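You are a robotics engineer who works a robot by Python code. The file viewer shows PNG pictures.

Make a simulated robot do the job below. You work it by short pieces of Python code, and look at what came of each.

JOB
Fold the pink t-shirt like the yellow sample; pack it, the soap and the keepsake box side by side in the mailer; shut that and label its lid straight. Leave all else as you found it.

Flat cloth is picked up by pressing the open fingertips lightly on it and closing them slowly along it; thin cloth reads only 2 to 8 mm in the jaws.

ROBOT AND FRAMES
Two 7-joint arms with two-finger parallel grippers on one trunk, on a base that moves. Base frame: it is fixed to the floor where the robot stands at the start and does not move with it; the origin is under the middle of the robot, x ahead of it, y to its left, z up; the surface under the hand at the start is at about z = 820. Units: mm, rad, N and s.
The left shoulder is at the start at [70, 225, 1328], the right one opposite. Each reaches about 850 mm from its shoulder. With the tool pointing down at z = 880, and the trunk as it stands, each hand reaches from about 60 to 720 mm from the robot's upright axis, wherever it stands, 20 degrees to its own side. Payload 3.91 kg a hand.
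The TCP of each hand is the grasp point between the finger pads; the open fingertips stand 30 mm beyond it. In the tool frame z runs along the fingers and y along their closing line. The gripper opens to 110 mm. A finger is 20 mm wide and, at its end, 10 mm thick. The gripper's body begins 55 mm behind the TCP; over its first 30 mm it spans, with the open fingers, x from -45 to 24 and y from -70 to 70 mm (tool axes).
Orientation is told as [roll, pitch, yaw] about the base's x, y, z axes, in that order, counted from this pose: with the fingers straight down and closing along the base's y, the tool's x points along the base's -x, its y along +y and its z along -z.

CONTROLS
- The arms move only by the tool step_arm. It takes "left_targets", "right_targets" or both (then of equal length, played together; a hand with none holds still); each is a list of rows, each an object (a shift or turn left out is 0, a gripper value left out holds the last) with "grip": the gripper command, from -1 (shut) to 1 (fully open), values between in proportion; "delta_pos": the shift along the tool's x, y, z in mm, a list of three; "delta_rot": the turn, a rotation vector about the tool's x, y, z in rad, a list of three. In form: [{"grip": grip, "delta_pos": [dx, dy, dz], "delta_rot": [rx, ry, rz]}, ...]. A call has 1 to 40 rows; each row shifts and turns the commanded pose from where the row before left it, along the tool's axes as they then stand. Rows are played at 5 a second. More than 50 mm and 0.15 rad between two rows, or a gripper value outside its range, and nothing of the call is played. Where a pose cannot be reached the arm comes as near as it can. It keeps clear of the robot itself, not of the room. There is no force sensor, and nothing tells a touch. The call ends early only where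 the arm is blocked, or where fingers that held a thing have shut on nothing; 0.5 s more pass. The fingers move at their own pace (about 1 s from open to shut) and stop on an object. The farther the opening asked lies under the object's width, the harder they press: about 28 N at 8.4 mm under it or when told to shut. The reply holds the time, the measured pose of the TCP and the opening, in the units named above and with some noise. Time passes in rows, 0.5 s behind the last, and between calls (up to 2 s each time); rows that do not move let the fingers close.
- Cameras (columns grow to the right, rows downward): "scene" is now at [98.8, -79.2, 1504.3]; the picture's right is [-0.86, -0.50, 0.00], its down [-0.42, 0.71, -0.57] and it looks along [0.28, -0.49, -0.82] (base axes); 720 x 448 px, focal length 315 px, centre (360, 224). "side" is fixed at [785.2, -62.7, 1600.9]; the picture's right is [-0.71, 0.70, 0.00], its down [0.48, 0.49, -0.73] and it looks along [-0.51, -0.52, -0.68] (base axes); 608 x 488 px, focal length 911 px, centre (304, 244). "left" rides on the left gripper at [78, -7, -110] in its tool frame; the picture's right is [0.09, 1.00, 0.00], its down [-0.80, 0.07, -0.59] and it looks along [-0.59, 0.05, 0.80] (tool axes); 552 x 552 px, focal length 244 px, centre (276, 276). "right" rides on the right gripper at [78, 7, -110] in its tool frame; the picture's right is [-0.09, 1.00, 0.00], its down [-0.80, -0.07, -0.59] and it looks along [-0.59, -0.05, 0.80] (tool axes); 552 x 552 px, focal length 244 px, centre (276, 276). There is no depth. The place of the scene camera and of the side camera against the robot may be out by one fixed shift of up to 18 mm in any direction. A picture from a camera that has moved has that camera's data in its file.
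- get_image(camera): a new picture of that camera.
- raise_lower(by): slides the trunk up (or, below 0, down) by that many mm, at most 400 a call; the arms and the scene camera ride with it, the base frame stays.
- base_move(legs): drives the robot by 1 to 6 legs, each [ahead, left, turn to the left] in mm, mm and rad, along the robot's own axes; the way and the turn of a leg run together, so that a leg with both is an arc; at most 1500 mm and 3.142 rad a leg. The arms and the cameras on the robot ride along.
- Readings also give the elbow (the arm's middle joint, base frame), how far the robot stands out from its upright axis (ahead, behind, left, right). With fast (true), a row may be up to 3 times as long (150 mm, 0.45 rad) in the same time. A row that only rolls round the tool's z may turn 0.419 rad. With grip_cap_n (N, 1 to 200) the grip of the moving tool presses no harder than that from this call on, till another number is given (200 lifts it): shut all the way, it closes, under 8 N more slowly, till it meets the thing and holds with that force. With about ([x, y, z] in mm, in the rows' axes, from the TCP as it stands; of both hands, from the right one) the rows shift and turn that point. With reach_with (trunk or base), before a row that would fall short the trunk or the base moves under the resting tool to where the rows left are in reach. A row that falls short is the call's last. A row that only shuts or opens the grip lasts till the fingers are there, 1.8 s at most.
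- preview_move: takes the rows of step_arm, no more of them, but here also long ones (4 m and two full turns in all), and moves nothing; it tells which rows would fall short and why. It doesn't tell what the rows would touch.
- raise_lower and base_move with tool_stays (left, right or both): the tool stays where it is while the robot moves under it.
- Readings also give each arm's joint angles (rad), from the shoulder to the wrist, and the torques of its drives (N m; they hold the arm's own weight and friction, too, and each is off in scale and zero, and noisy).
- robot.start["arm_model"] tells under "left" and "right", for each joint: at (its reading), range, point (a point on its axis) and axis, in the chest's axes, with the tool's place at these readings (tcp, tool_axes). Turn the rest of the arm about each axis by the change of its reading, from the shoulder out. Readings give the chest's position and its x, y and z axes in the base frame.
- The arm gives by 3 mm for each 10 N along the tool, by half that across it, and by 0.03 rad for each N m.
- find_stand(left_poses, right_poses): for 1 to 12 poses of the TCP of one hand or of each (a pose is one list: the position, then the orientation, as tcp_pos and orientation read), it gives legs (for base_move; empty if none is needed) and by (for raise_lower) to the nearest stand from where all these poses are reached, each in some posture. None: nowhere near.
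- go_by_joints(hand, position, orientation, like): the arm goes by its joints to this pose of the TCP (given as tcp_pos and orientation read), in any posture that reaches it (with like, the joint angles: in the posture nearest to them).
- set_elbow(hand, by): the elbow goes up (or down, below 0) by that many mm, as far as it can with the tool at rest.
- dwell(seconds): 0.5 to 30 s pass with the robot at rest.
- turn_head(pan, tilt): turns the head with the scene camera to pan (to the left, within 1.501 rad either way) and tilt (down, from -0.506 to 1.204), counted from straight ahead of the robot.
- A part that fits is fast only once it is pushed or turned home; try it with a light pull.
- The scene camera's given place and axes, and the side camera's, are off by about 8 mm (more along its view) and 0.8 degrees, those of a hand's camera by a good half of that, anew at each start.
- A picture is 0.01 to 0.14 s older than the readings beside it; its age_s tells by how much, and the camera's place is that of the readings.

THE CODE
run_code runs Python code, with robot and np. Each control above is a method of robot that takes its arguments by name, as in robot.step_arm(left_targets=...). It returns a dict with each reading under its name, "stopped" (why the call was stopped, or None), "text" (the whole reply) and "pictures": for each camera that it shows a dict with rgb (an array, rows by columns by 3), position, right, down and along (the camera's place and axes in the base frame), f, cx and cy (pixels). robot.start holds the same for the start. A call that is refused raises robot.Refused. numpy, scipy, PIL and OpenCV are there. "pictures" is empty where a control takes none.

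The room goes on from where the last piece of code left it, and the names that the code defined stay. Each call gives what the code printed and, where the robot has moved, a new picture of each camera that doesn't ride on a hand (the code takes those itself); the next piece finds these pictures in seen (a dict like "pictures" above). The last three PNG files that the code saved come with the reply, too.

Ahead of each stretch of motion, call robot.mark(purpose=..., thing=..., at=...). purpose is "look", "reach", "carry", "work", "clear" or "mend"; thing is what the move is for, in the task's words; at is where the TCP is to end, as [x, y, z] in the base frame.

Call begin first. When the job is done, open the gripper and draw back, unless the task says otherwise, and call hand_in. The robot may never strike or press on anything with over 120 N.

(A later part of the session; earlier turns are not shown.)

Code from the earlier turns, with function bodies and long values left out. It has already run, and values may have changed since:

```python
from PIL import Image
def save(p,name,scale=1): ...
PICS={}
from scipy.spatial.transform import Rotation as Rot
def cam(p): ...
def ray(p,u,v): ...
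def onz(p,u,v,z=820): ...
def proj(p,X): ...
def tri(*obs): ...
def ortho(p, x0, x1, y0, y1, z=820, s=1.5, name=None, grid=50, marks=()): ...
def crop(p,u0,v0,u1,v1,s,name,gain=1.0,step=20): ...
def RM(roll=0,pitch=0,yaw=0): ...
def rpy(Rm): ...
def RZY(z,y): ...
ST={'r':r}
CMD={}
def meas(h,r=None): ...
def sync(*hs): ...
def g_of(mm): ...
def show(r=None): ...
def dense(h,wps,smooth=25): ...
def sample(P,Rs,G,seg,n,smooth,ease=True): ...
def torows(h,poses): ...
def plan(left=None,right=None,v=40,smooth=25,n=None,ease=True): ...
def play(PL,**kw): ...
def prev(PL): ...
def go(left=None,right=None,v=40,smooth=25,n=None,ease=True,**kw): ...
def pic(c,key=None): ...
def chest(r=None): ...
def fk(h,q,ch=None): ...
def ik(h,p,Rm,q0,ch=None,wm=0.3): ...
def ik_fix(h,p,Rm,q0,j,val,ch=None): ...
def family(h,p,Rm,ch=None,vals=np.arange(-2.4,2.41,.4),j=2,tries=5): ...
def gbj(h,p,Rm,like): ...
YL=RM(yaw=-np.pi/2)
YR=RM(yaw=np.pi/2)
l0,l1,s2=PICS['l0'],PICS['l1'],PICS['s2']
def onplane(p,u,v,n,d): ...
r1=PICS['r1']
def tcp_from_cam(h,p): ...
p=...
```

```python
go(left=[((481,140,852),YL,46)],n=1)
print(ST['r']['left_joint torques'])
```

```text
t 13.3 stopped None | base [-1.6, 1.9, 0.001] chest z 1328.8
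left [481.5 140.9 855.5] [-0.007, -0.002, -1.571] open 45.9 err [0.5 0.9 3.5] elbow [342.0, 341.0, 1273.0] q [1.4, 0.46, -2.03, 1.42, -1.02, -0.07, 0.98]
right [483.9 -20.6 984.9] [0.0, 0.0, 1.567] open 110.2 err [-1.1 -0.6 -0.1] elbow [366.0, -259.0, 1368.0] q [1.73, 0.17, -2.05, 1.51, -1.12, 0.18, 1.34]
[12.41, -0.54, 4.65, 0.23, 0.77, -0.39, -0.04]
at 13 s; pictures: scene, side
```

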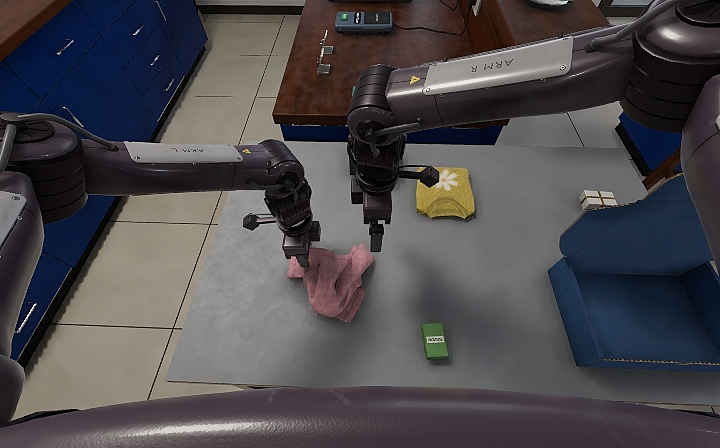

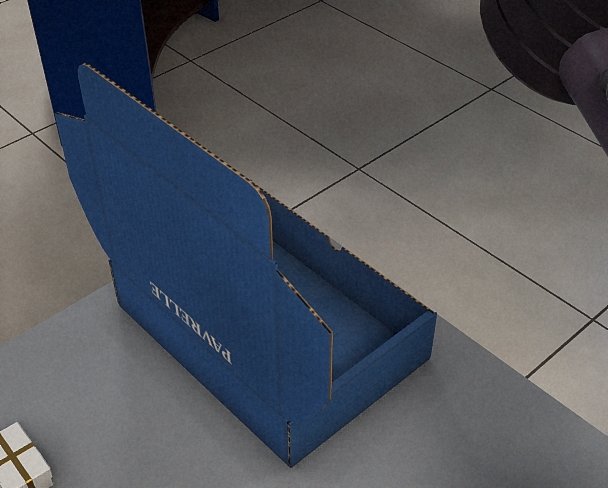

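```python
robot.mark(purpose='reach',thing='pink t-shirt',at=[481,140,854])
go(left=[((481,140,854),YL,0)],n=8,ease=False)
p=pic('left'); crop(p,140,150,400,340,4,'c1.png',gain=1.2)
```

```text
t 16.9 stopped None | base [-1.6, 1.9, 0.001] chest z 1328.7
left [481.7 140.3 855.5] [-0.005, 0.0, -1.571] open 3.4 err [0.7 0.3 1.5] elbow [342.0, 341.0, 1273.0] q [1.4, 0.46, -2.03, 1.42, -1.02, -0.08, 0.98]
right [484.3 -20.7 984.8] [0.0, 0.0, 1.567] open 110.2 err [-0.7 -0.7 -0.2] elbow [366.0, -259.0, 1368.0] q [1.73, 0.17, -2.05, 1.51, -1.12, 0.18, 1.34]
at 18 s; pictures: scene, side, c1.png
```

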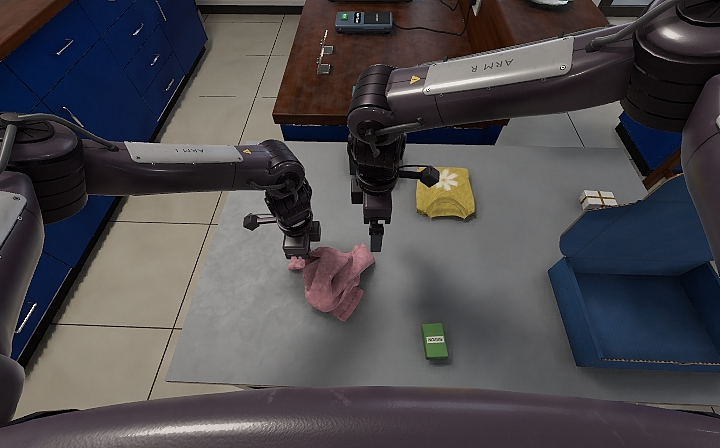

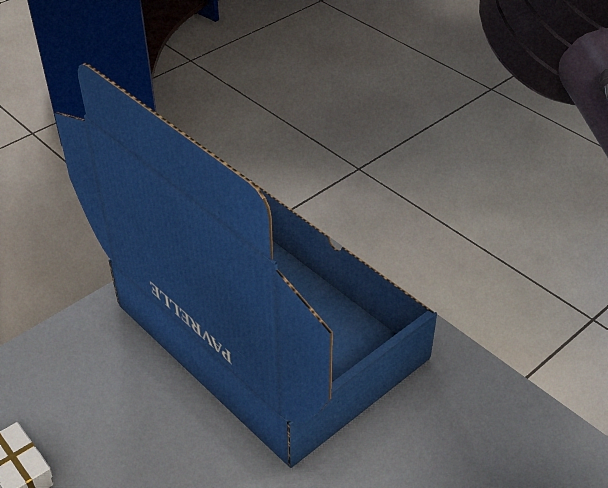

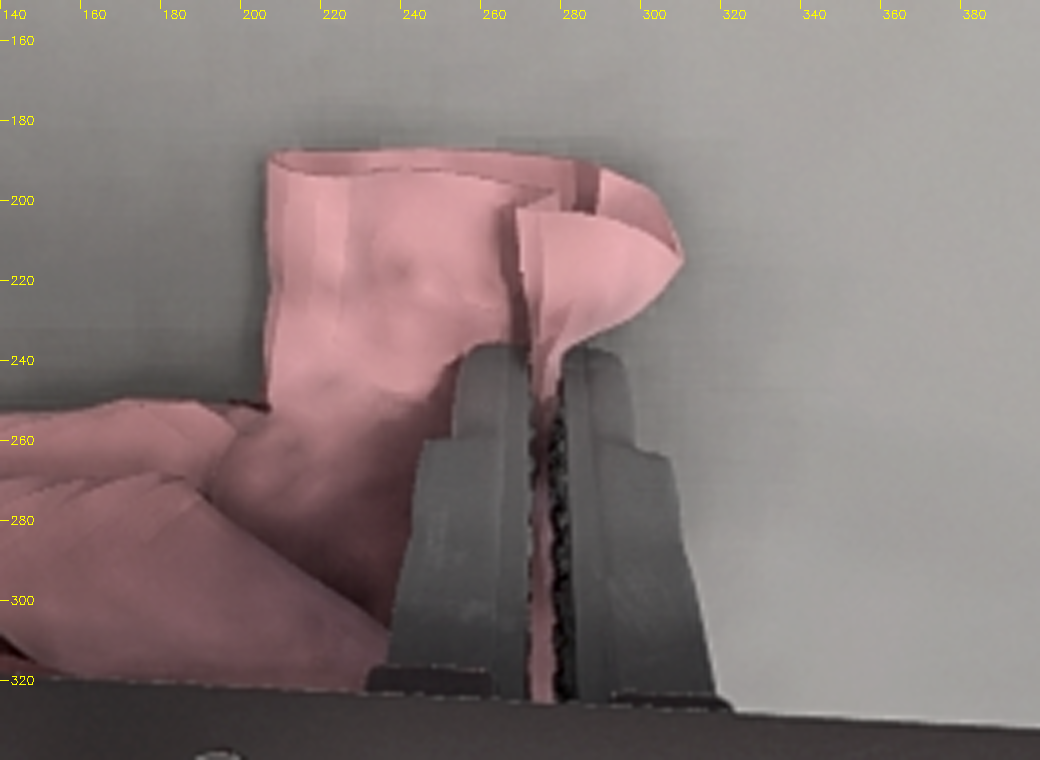

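```python
robot.mark(purpose='reach',thing='pink t-shirt',at=[495,10,925])
PL=plan(left=[((481,160,885),YL,0),((481,205,895),YL,0)],right=[((490,-5,955),RM(yaw=1.85),70),((495,10,925),RM(yaw=2.1),44)],v=25)
prev(PL)
play(PL);show()
p=pic('right','r2'); save(p,'r.png',1.6)
ortho(p,330,600,-60,250,830,3,'o2.png',grid=25)
p=pic('left','l3'); save(p,'l.png',1.6)
```

```text
10 rows: every row is in reach
t 21.9 stopped None | base [-1.6, 1.9, 0.001] chest z 1328.5
left [481.3 205.3 894.9] [-0.003, 0.0, -1.571] open 3.4 err [ 0.3  0.3 -0.1] elbow [317.0, 394.0, 1304.0] q [1.51, 0.66, -2.05, 1.57, -1.05, -0.05, 0.91]
right [495.1  10.3 924.6] [0.005, 0.002, 2.103] open 42.8 err [ 0.1  0.3 -0.4] elbow [370.0, -206.0, 1340.0] q [1.65, -0.01, -2.2, 1.31, -0.98, 0.23, 0.83]
at 22 s; pictures: scene, side, r.png, o2.png, l.png
```

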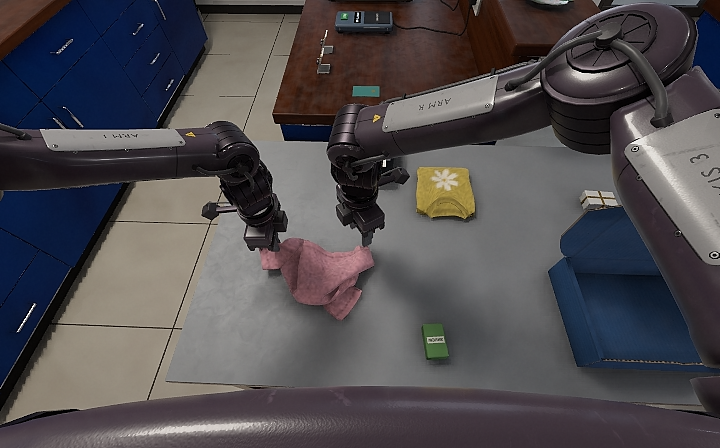

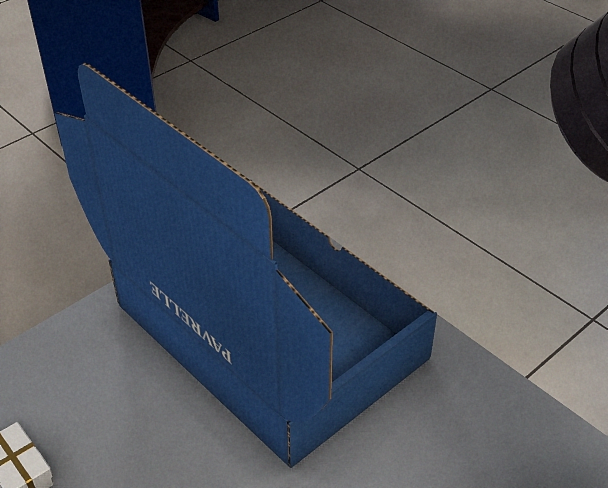

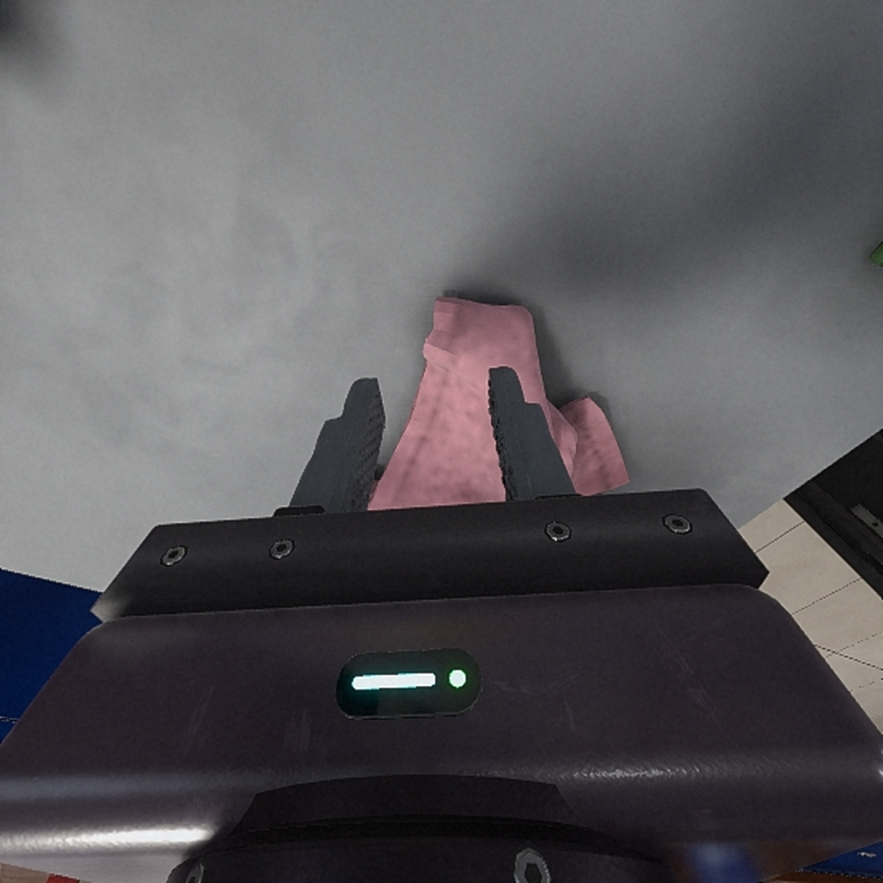

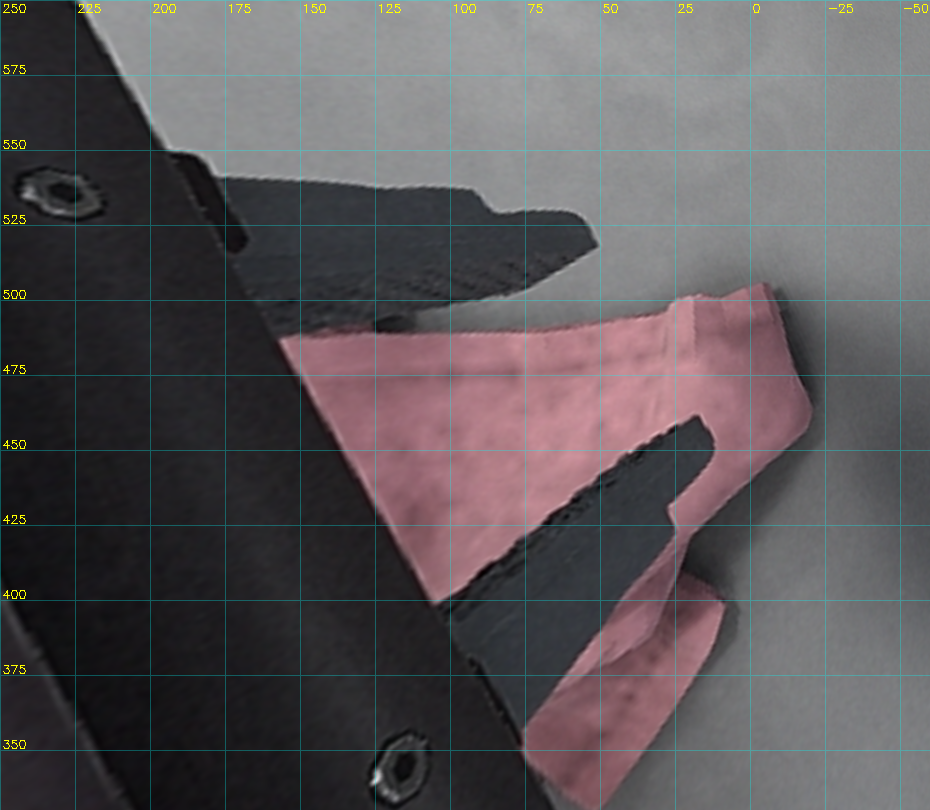

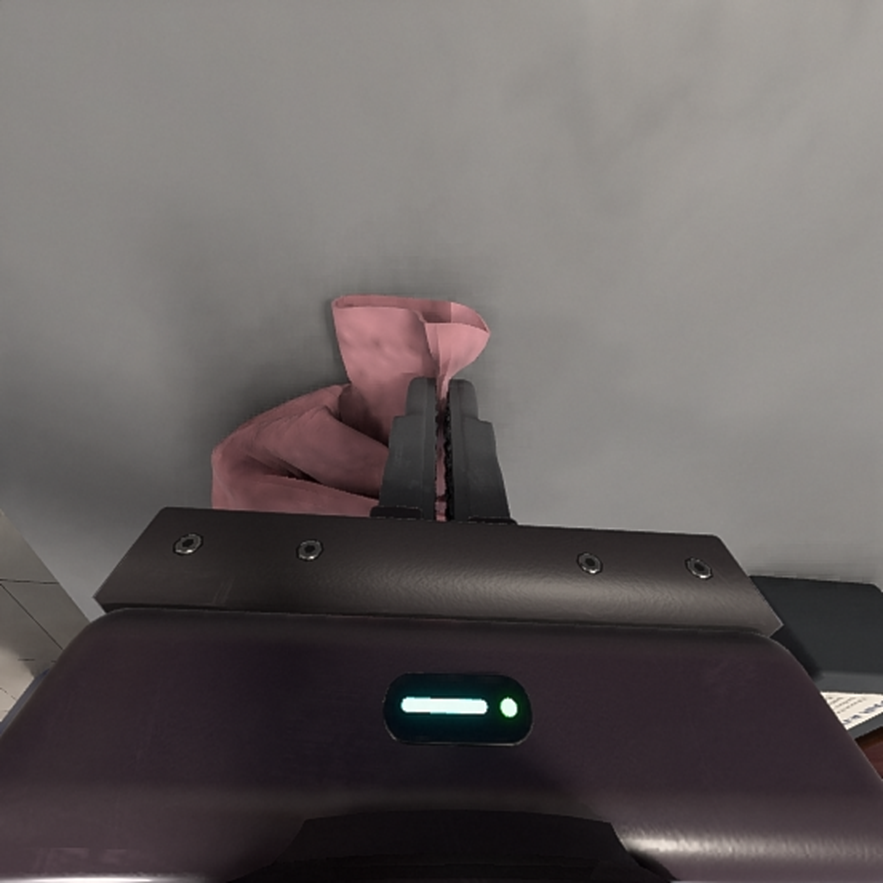

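```python
robot.mark(purpose='reach',thing='pink t-shirt',at=[491,22,854])
Rg=RM(yaw=1.73)
go(right=[((491,22,885),Rg,34),((491,22,854.5),Rg,34)],v=25)
p=pic('right'); crop(p,150,130,410,340,4,'c1.png',gain=1.2)
```

```text
t 24.2 stopped None | base [-1.6, 1.9, 0.001] chest z 1327.2
left [481.3 205.3 895. ] [-0.003, 0.0, -1.571] open 3.4 err [0.3 0.3 0. ] elbow [317.0, 394.0, 1304.0] q [1.51, 0.66, -2.05, 1.57, -1.06, -0.05, 0.91]
right [491.5  22.4 854.4] [0.003, -0.003, 1.728] open 33.7 err [ 0.5  0.4 -0.1] elbow [364.0, -185.0, 1281.0] q [1.45, -0.08, -2.2, 1.1, -0.95, 0.16, 1.12]
at 24 s; pictures: scene, side, c1.png
```

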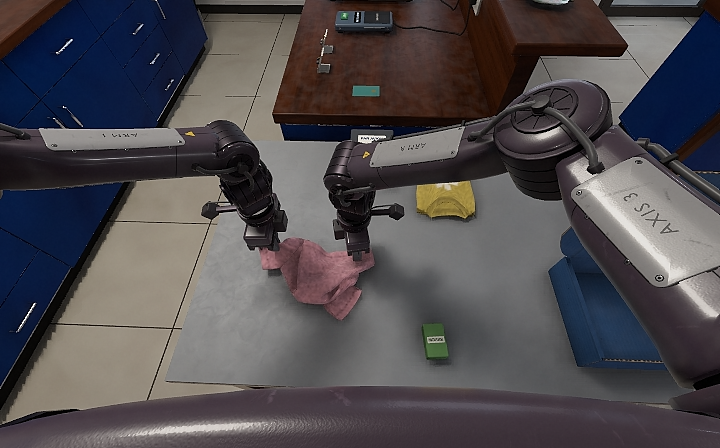

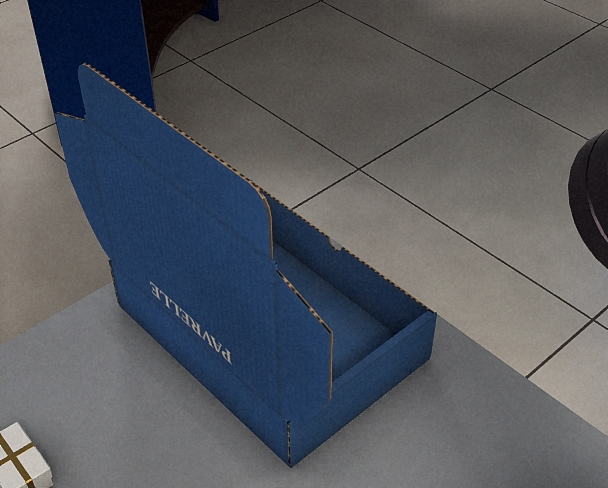

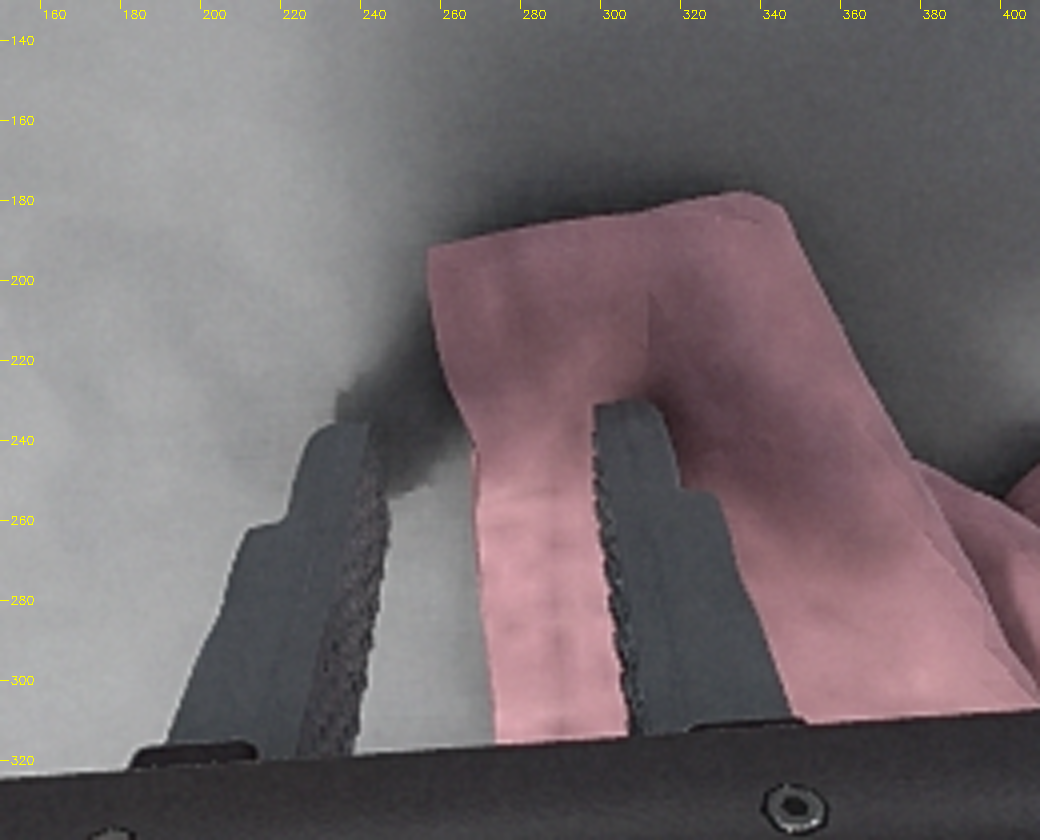

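```python
go(right=[((490,22,851.5),Rg,34)],n=1)
go(right=[((490,22,851.5),Rg,0)],n=6,ease=False)
p=pic('right'); crop(p,150,130,410,340,4,'c1.png',gain=1.2)
```

```text
t 24.8 stopped None | base [-1.6, 1.9, 0.001] chest z 1327.3
left [481.1 205.3 895. ] [-0.002, 0.0, -1.571] open 3.4 err [0.1 0.3 0. ] elbow [317.0, 394.0, 1304.0] q [1.51, 0.66, -2.05, 1.57, -1.06, -0.05, 0.91]
right [490.6  22.6 853. ] [0.003, -0.003, 1.728] open 33.7 err [0.6 0.6 1.5] elbow [364.0, -185.0, 1279.0] q [1.45, -0.08, -2.2, 1.1, -0.95, 0.16, 1.11]
t 27.7 stopped None | base [-1.6, 1.9, 0.001] chest z 1327.2
left [481.2 205.1 894.9] [-0.003, 0.0, -1.571] open 3.4 err [ 0.2  0.1 -0.1] elbow [317.0, 394.0, 1304.0] q [1.51, 0.66, -2.05, 1.57, -1.06, -0.05, 0.91]
right [490.   23.  852.1] [0.002, 0.003, 1.73] open 2.7 err [0.  1.  0.6] elbow [364.0, -183.0, 1279.0] q [1.45, -0.09, -2.2, 1.1, -0.96, 0.15, 1.12]
at 28 s; pictures: scene, side, c1.png
```

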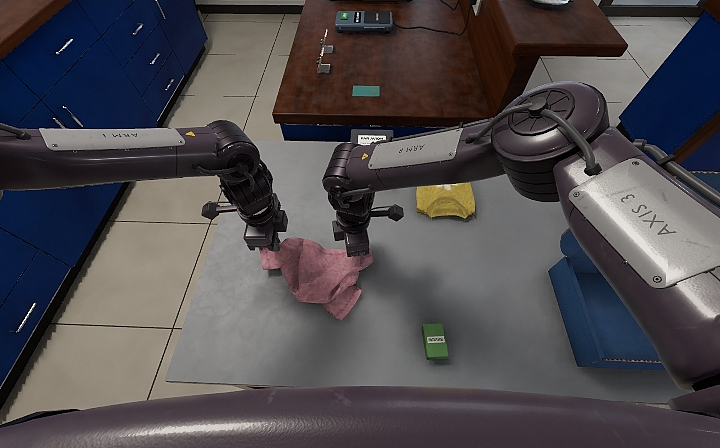

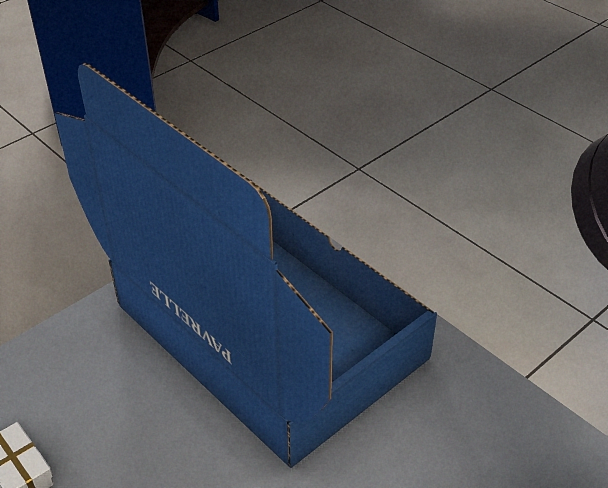

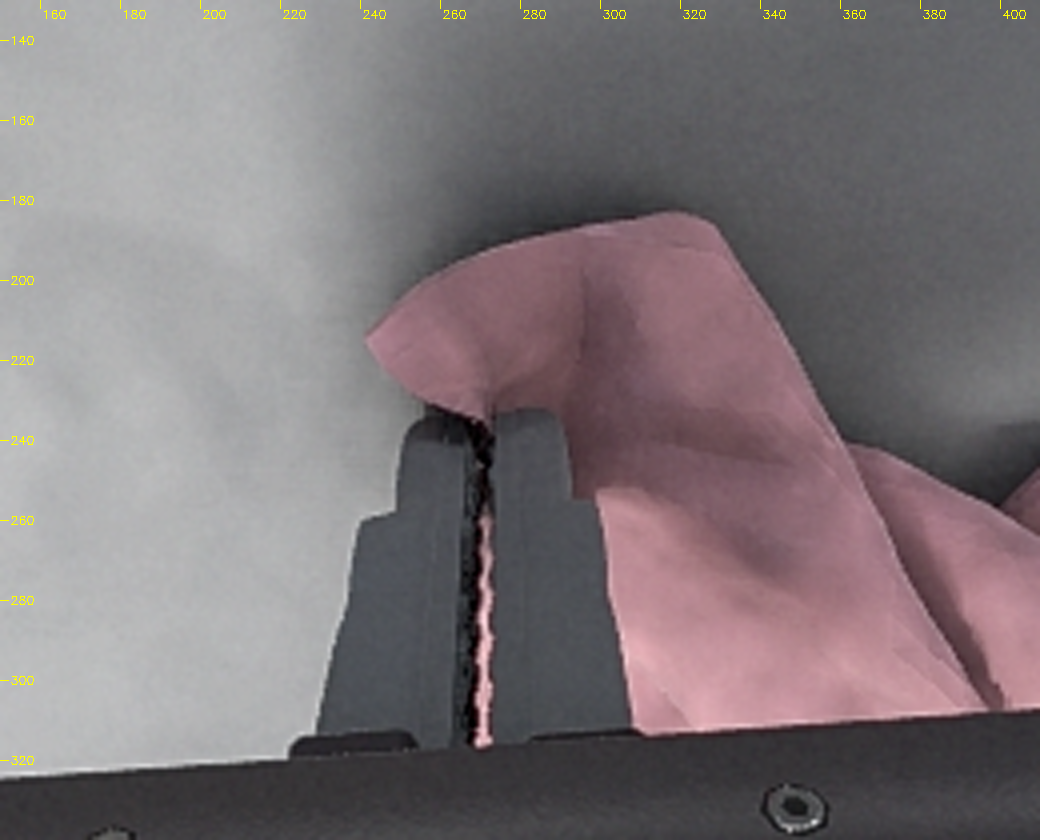

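```python
Lw=[((470,208,960),YL,0),((400,212,1130),YL,0),((330,212,1200),YL,0)]
Rw=[((475,26,955),RM(yaw=1.62),0),((400,28,1130),YR,0),((330,28,1200),YR,0)]
PL=plan(left=Lw,right=Rw,v=30); prev(PL)
for dz in (0,110):
    c,C=chest(); ch=(c+np.array([0,0,dz]),C)
    print(dz); family('right',(300,28,1200),YR,ch); family('left',(300,212,1200),YL,ch)
```

```text
16 rows: every row is in reach
0
right [ 2.67  0.13 -2.    2.16 -0.69  0.76  2.15] [ 216. -242. 1591.]
right [ 2.19  0.21 -1.6   2.1  -1.33  0.57  1.95] [ 315. -264. 1501.]
left [ 2.92  0.88 -2.4   2.51 -1.17  0.7   1.43] [ 131.  453. 1519.]
left [ 2.56  1.03 -2.    2.5  -1.46  0.64  1.4 ] [ 173.  477. 1464.]
left [-0.27  2.23  0.8   2.51 -1.23  0.69  1.42] [ 138.  459. 1510.]
110
right [ 2.89 -0.39 -2.4   2.2   0.12  0.49  2.44] [ 155.  -92. 1697.]
right [ 2.26  0.06 -2.    2.16 -0.88  0.37  2.08] [ 310. -218. 1622.]
left [-1.1   2.07  1.2   2.51 -1.42  0.17  1.41] [ 218.  484. 1502.]
at 28 s; pictures: scene, side
```

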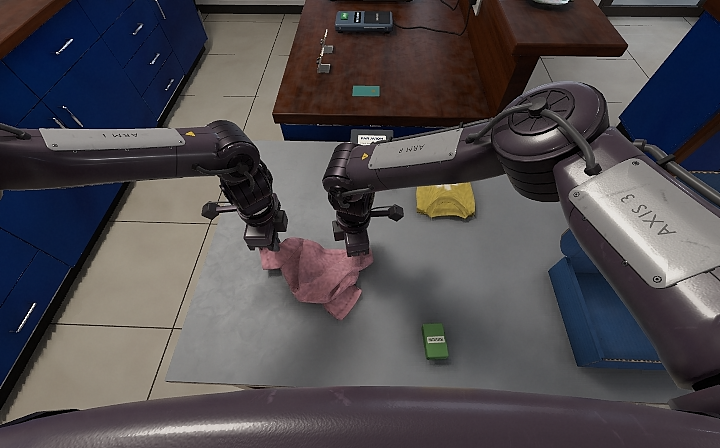

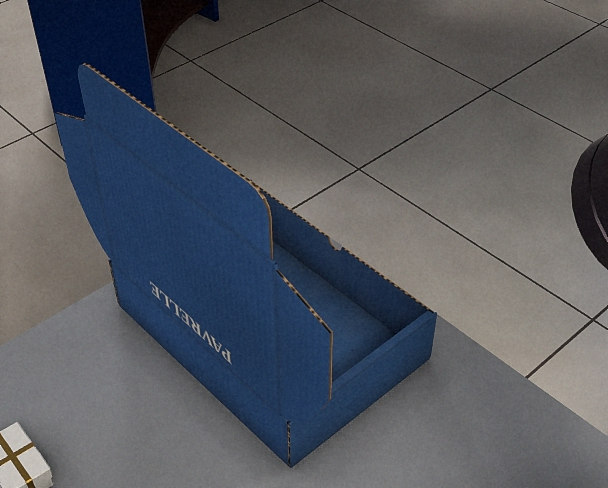

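```python
robot.mark(purpose='work',thing='pink t-shirt',at=[400,28,1130])
go(left=Lw[:2],right=Rw[:2],v=30)
p=pic('scene','s4'); crop(p,150,130,450,400,3.5,'c1.png',gain=1.2)
a=pic('left','l4');b=pic('right','r4')
Image.fromarray(np.hstack([a['rgb'],b['rgb']])).resize((1656,828)).save('lr.png')
```

```text
t 30.7 stopped None | base [-1.6, 1.9, 0.001] chest z 1327.9
left [ 400.4  212.7 1130.1] [-0.003, 0.0, -1.571] open 3.4 err [0.4 0.7 0.1] elbow [234.0, 445.0, 1451.0] q [2.27, 0.88, -2.14, 2.17, -1.32, 0.35, 1.21]
right [ 399.7   28.9 1130.6] [0.0, 0.0, 1.573] open 2.7 err [-0.3  0.9  0.6] elbow [333.0, -248.0, 1473.0] q [2.09, 0.14, -1.88, 1.83, -1.21, 0.44, 1.68]
at 32 s; pictures: scene, side, c1.png, lr.png
```

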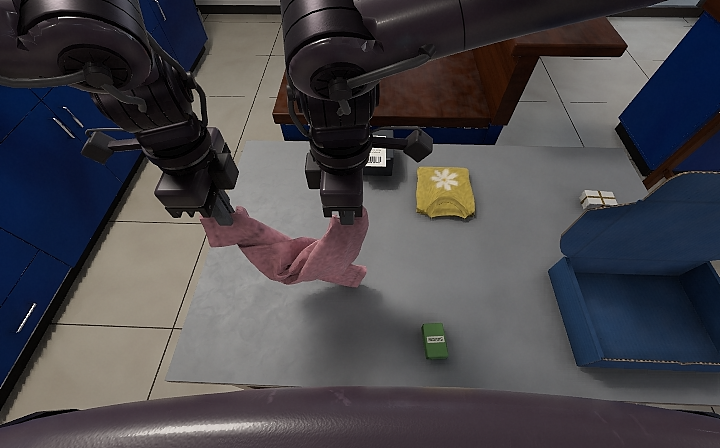

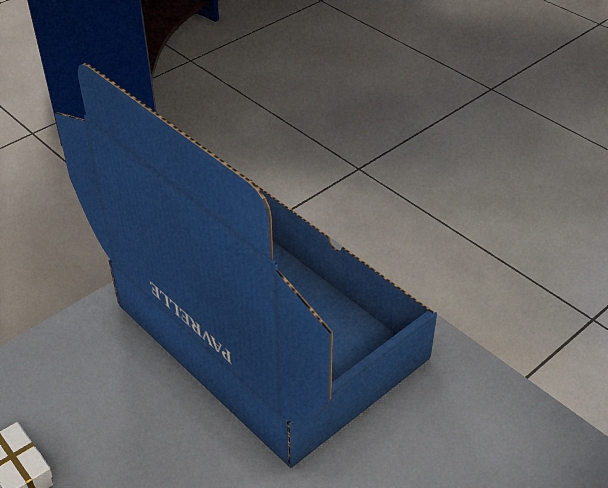

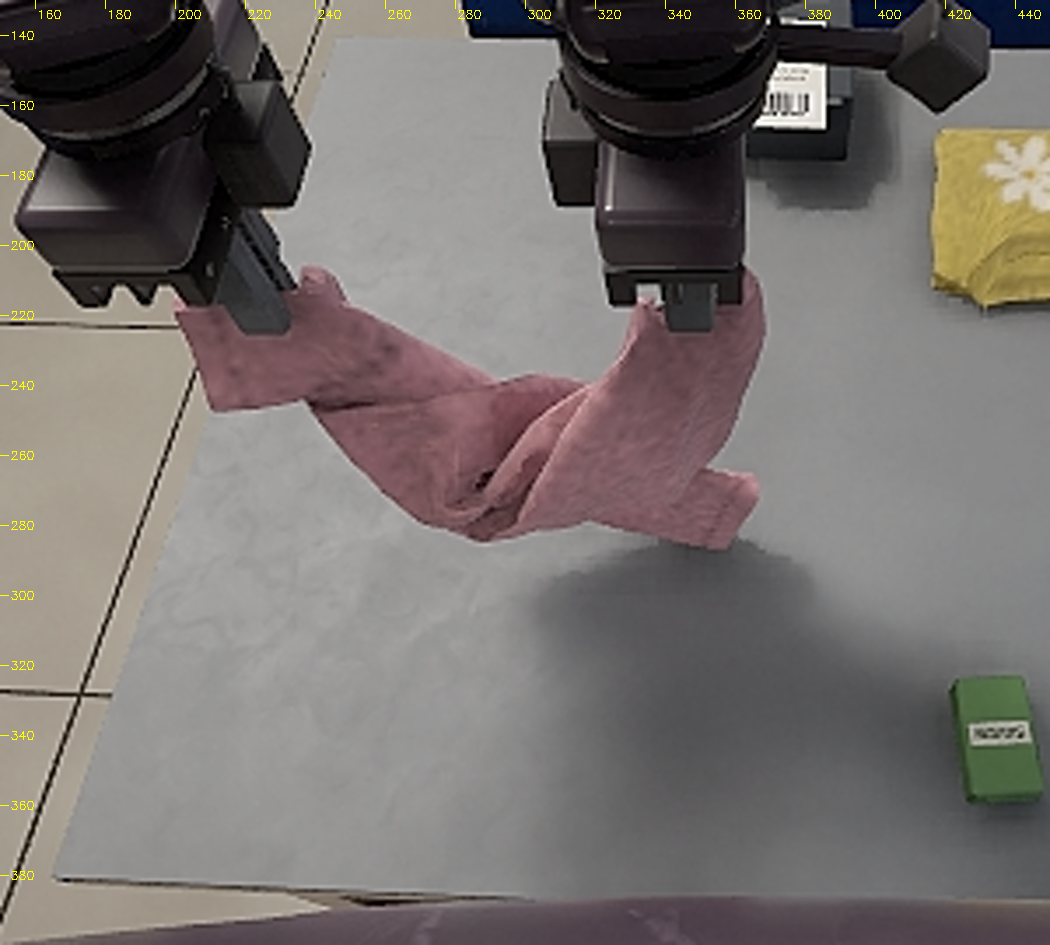

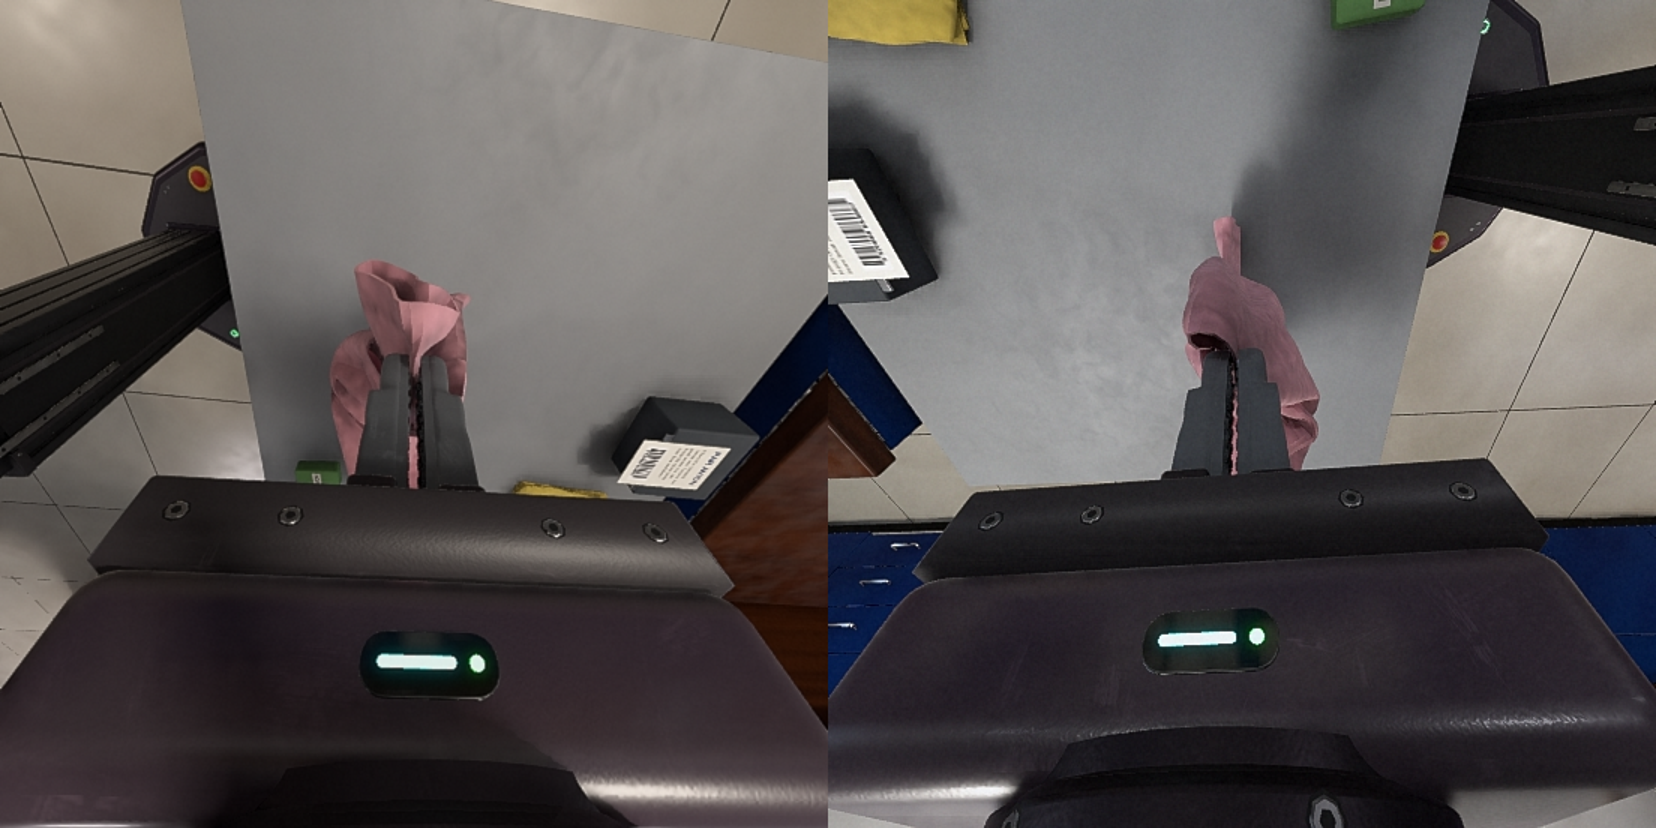

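```python
robot.mark(purpose='mend',thing='pink t-shirt',at=[420,-90,1040])
Lw=[((408,200,1170),YL,0),((415,185,1215),YL,0),((420,170,1250),YL,0)]
Rw=[((402,28,1085),YR,0),((405,15,1060),YR,60),((420,-110,1060),RM(yaw=np.pi/2)@Rot.from_rotvec([0,-0.35,0]).as_matrix(),70)]
print(Rw[-1][1].round(2))
PL=plan(left=Lw,right=Rw,v=22); prev(PL)
```

```text
[[-0.   -1.    0.  ]
 [-0.94  0.    0.34]
 [-0.34  0.   -0.94]]
12 rows: every row is in reach
at 32 s; pictures: scene, side
```

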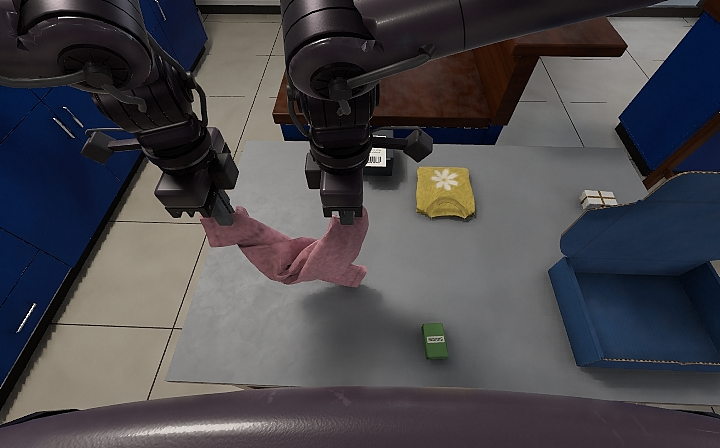

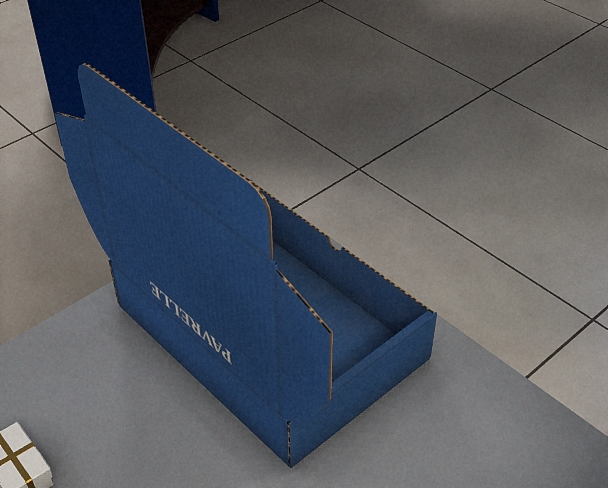

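```python
play(PL);show()
def lr(ka=None,kb=None,name='lr.png'):
    a=pic('left',ka);b=pic('right',kb)
    Image.fromarray(np.hstack([a['rgb'],b['rgb']])).resize((1656,828),Image.LANCZOS).save(name)
    return a,b
```

```text
t 35.5 stopped None | base [-1.6, 1.9, 0.001] chest z 1327.6
left [ 420.1  169.9 1249.1] [-0.003, 0.0, -1.571] open 3.4 err [ 0.1 -0.1 -0.9] elbow [213.0, 389.0, 1535.0] q [2.58, 0.63, -2.17, 2.0, -1.32, 0.73, 1.21]
right [ 420.7 -110.  1060.3] [0.002, -0.347, 1.573] open 70.0 err [0.7 0.  0.3] elbow [273.0, -432.0, 1406.0] q [1.99, 0.82, -2.13, 2.08, -0.88, 0.24, 1.26]
at 36 s; pictures: scene, side
```

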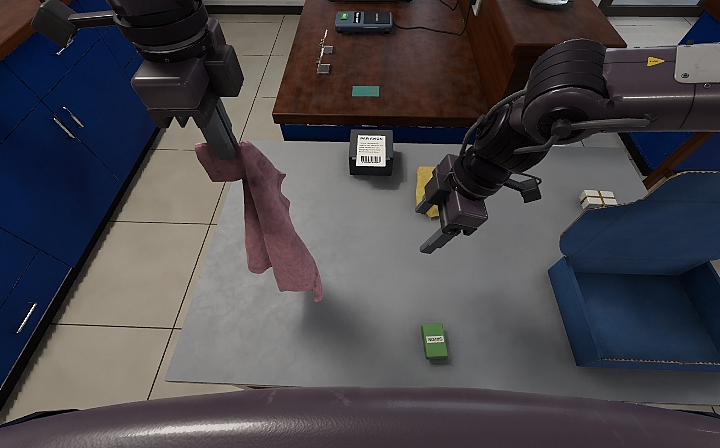

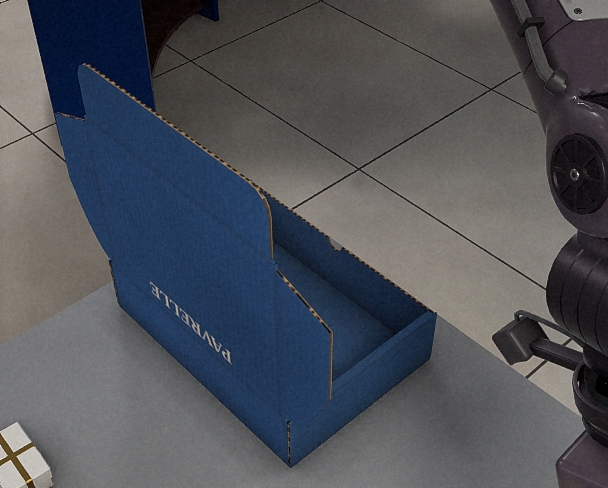

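```python
p=pic('scene','s5'); crop(p,130,100,450,400,3.5,'c1.png',gain=1.2)
a,b=lr('l5','r5')
```

```text
at 38 s; pictures: c1.png, lr.png
```

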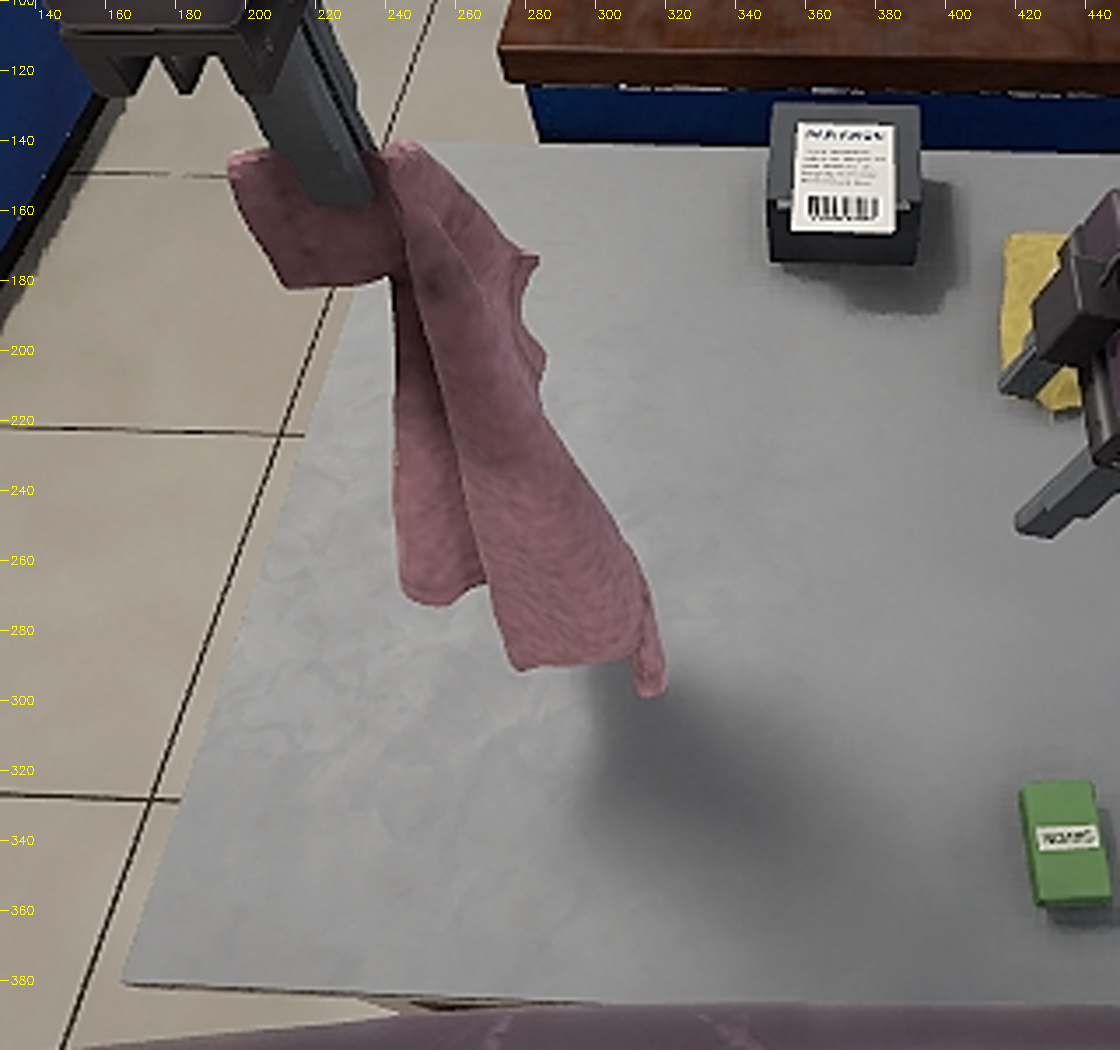

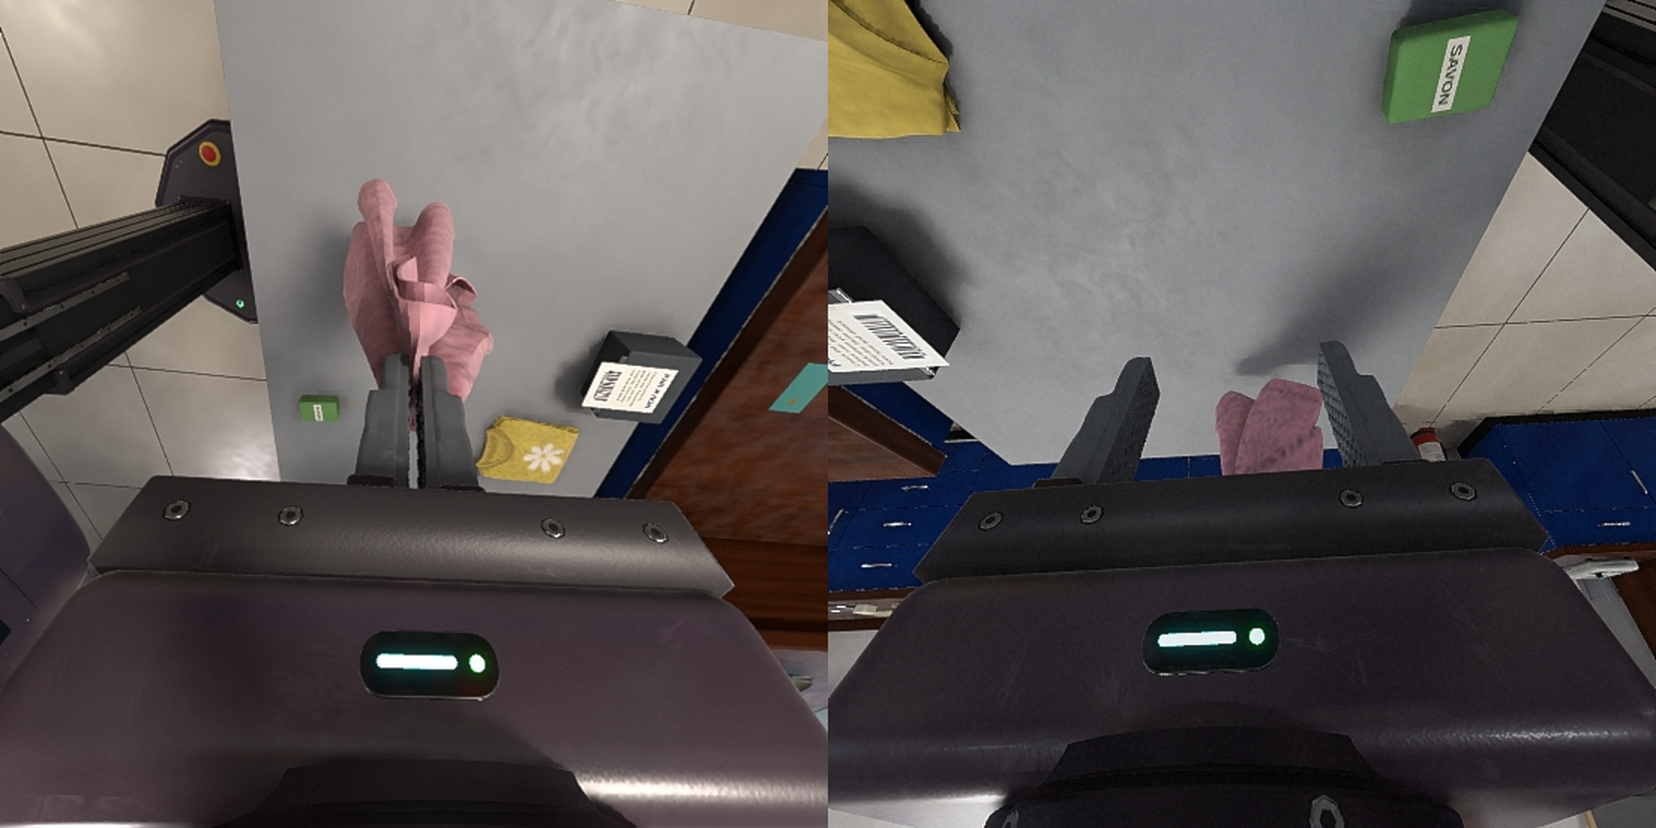

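```python
s5,r5,l5=PICS['s5'],PICS['r5'],PICS['l5']
crop(r5,235,225,355,325,8,'c1.png',gain=1.2,step=10)
crop(s5,260,160,340,310,7,'c2.png',gain=1.3,step=10)
crop(l5,215,105,345,290,6,'c3.png',gain=1.1,step=10)
for uv in((297,253),(327,262),(268,261)):
    print(uv,tri((r5,*uv),(s5,316,298)),tri((r5,*uv),(s5,278,291)))
```

```text
(297, 253) (array([380.5527871 ,  97.46920582, 870.78414679]), [19.074503703408396, 19.074503703408478]) (array([395.13959416, 184.62895744, 814.6476724 ]), [2.615359598917474, 2.6153595989174394])
(327, 262) (array([350.60211523,  86.0151421 , 911.48464327]), [3.5062473695478804, 3.5062473695478924]) (array([356.52132369, 158.13980275, 875.88094934]), [19.439045278520883, 19.43904527852091])
(268, 261) (array([406.7395299 ,  99.84126471, 871.87032171]), [43.7377766272924, 43.73777662729243]) (array([431.49286805, 198.10157455, 802.44322858]), [28.02495026607408, 28.024950266073944])
at 38 s; pictures: c1.png, c2.png, c3.png
```

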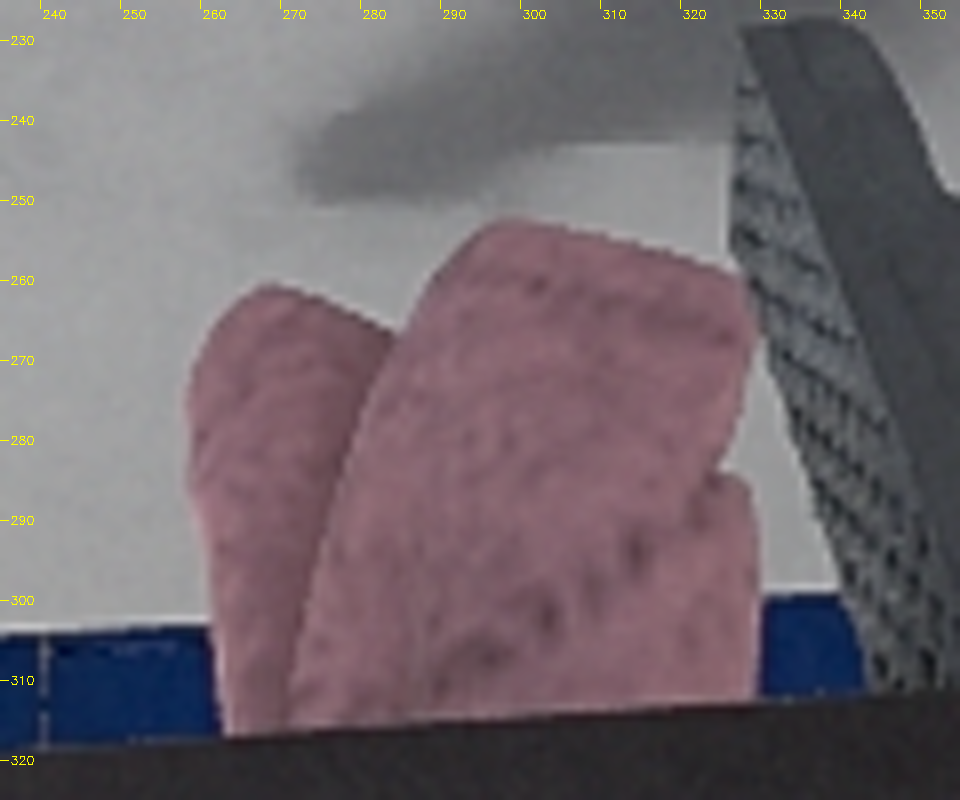

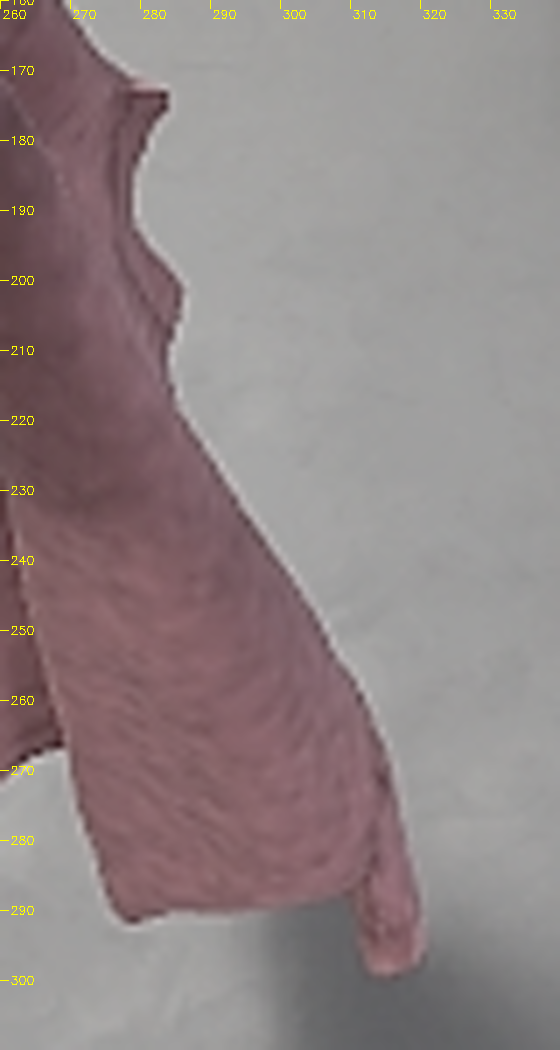

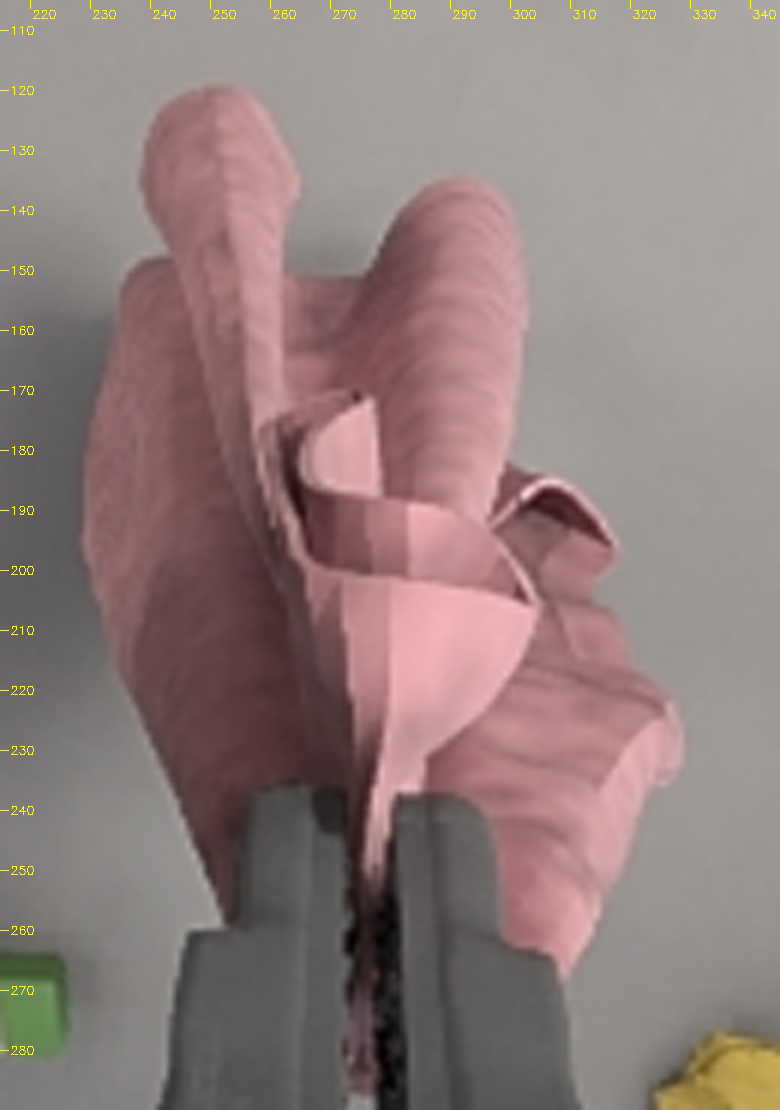

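```python
def tiltR(a,yaw=np.pi/2): return RM(yaw=yaw)@Rot.from_rotvec([0,-a,0]).as_matrix()
Lw=[((460,110,1265),RM(yaw=-np.pi+0.02),0)]
Rw=[((395,-30,985),tiltR(0.95),60)]
PL=plan(left=Lw,right=Rw,v=35); prev(PL)
```

```text
17 rows: every row is in reach
at 38 s; pictures: scene, side
```

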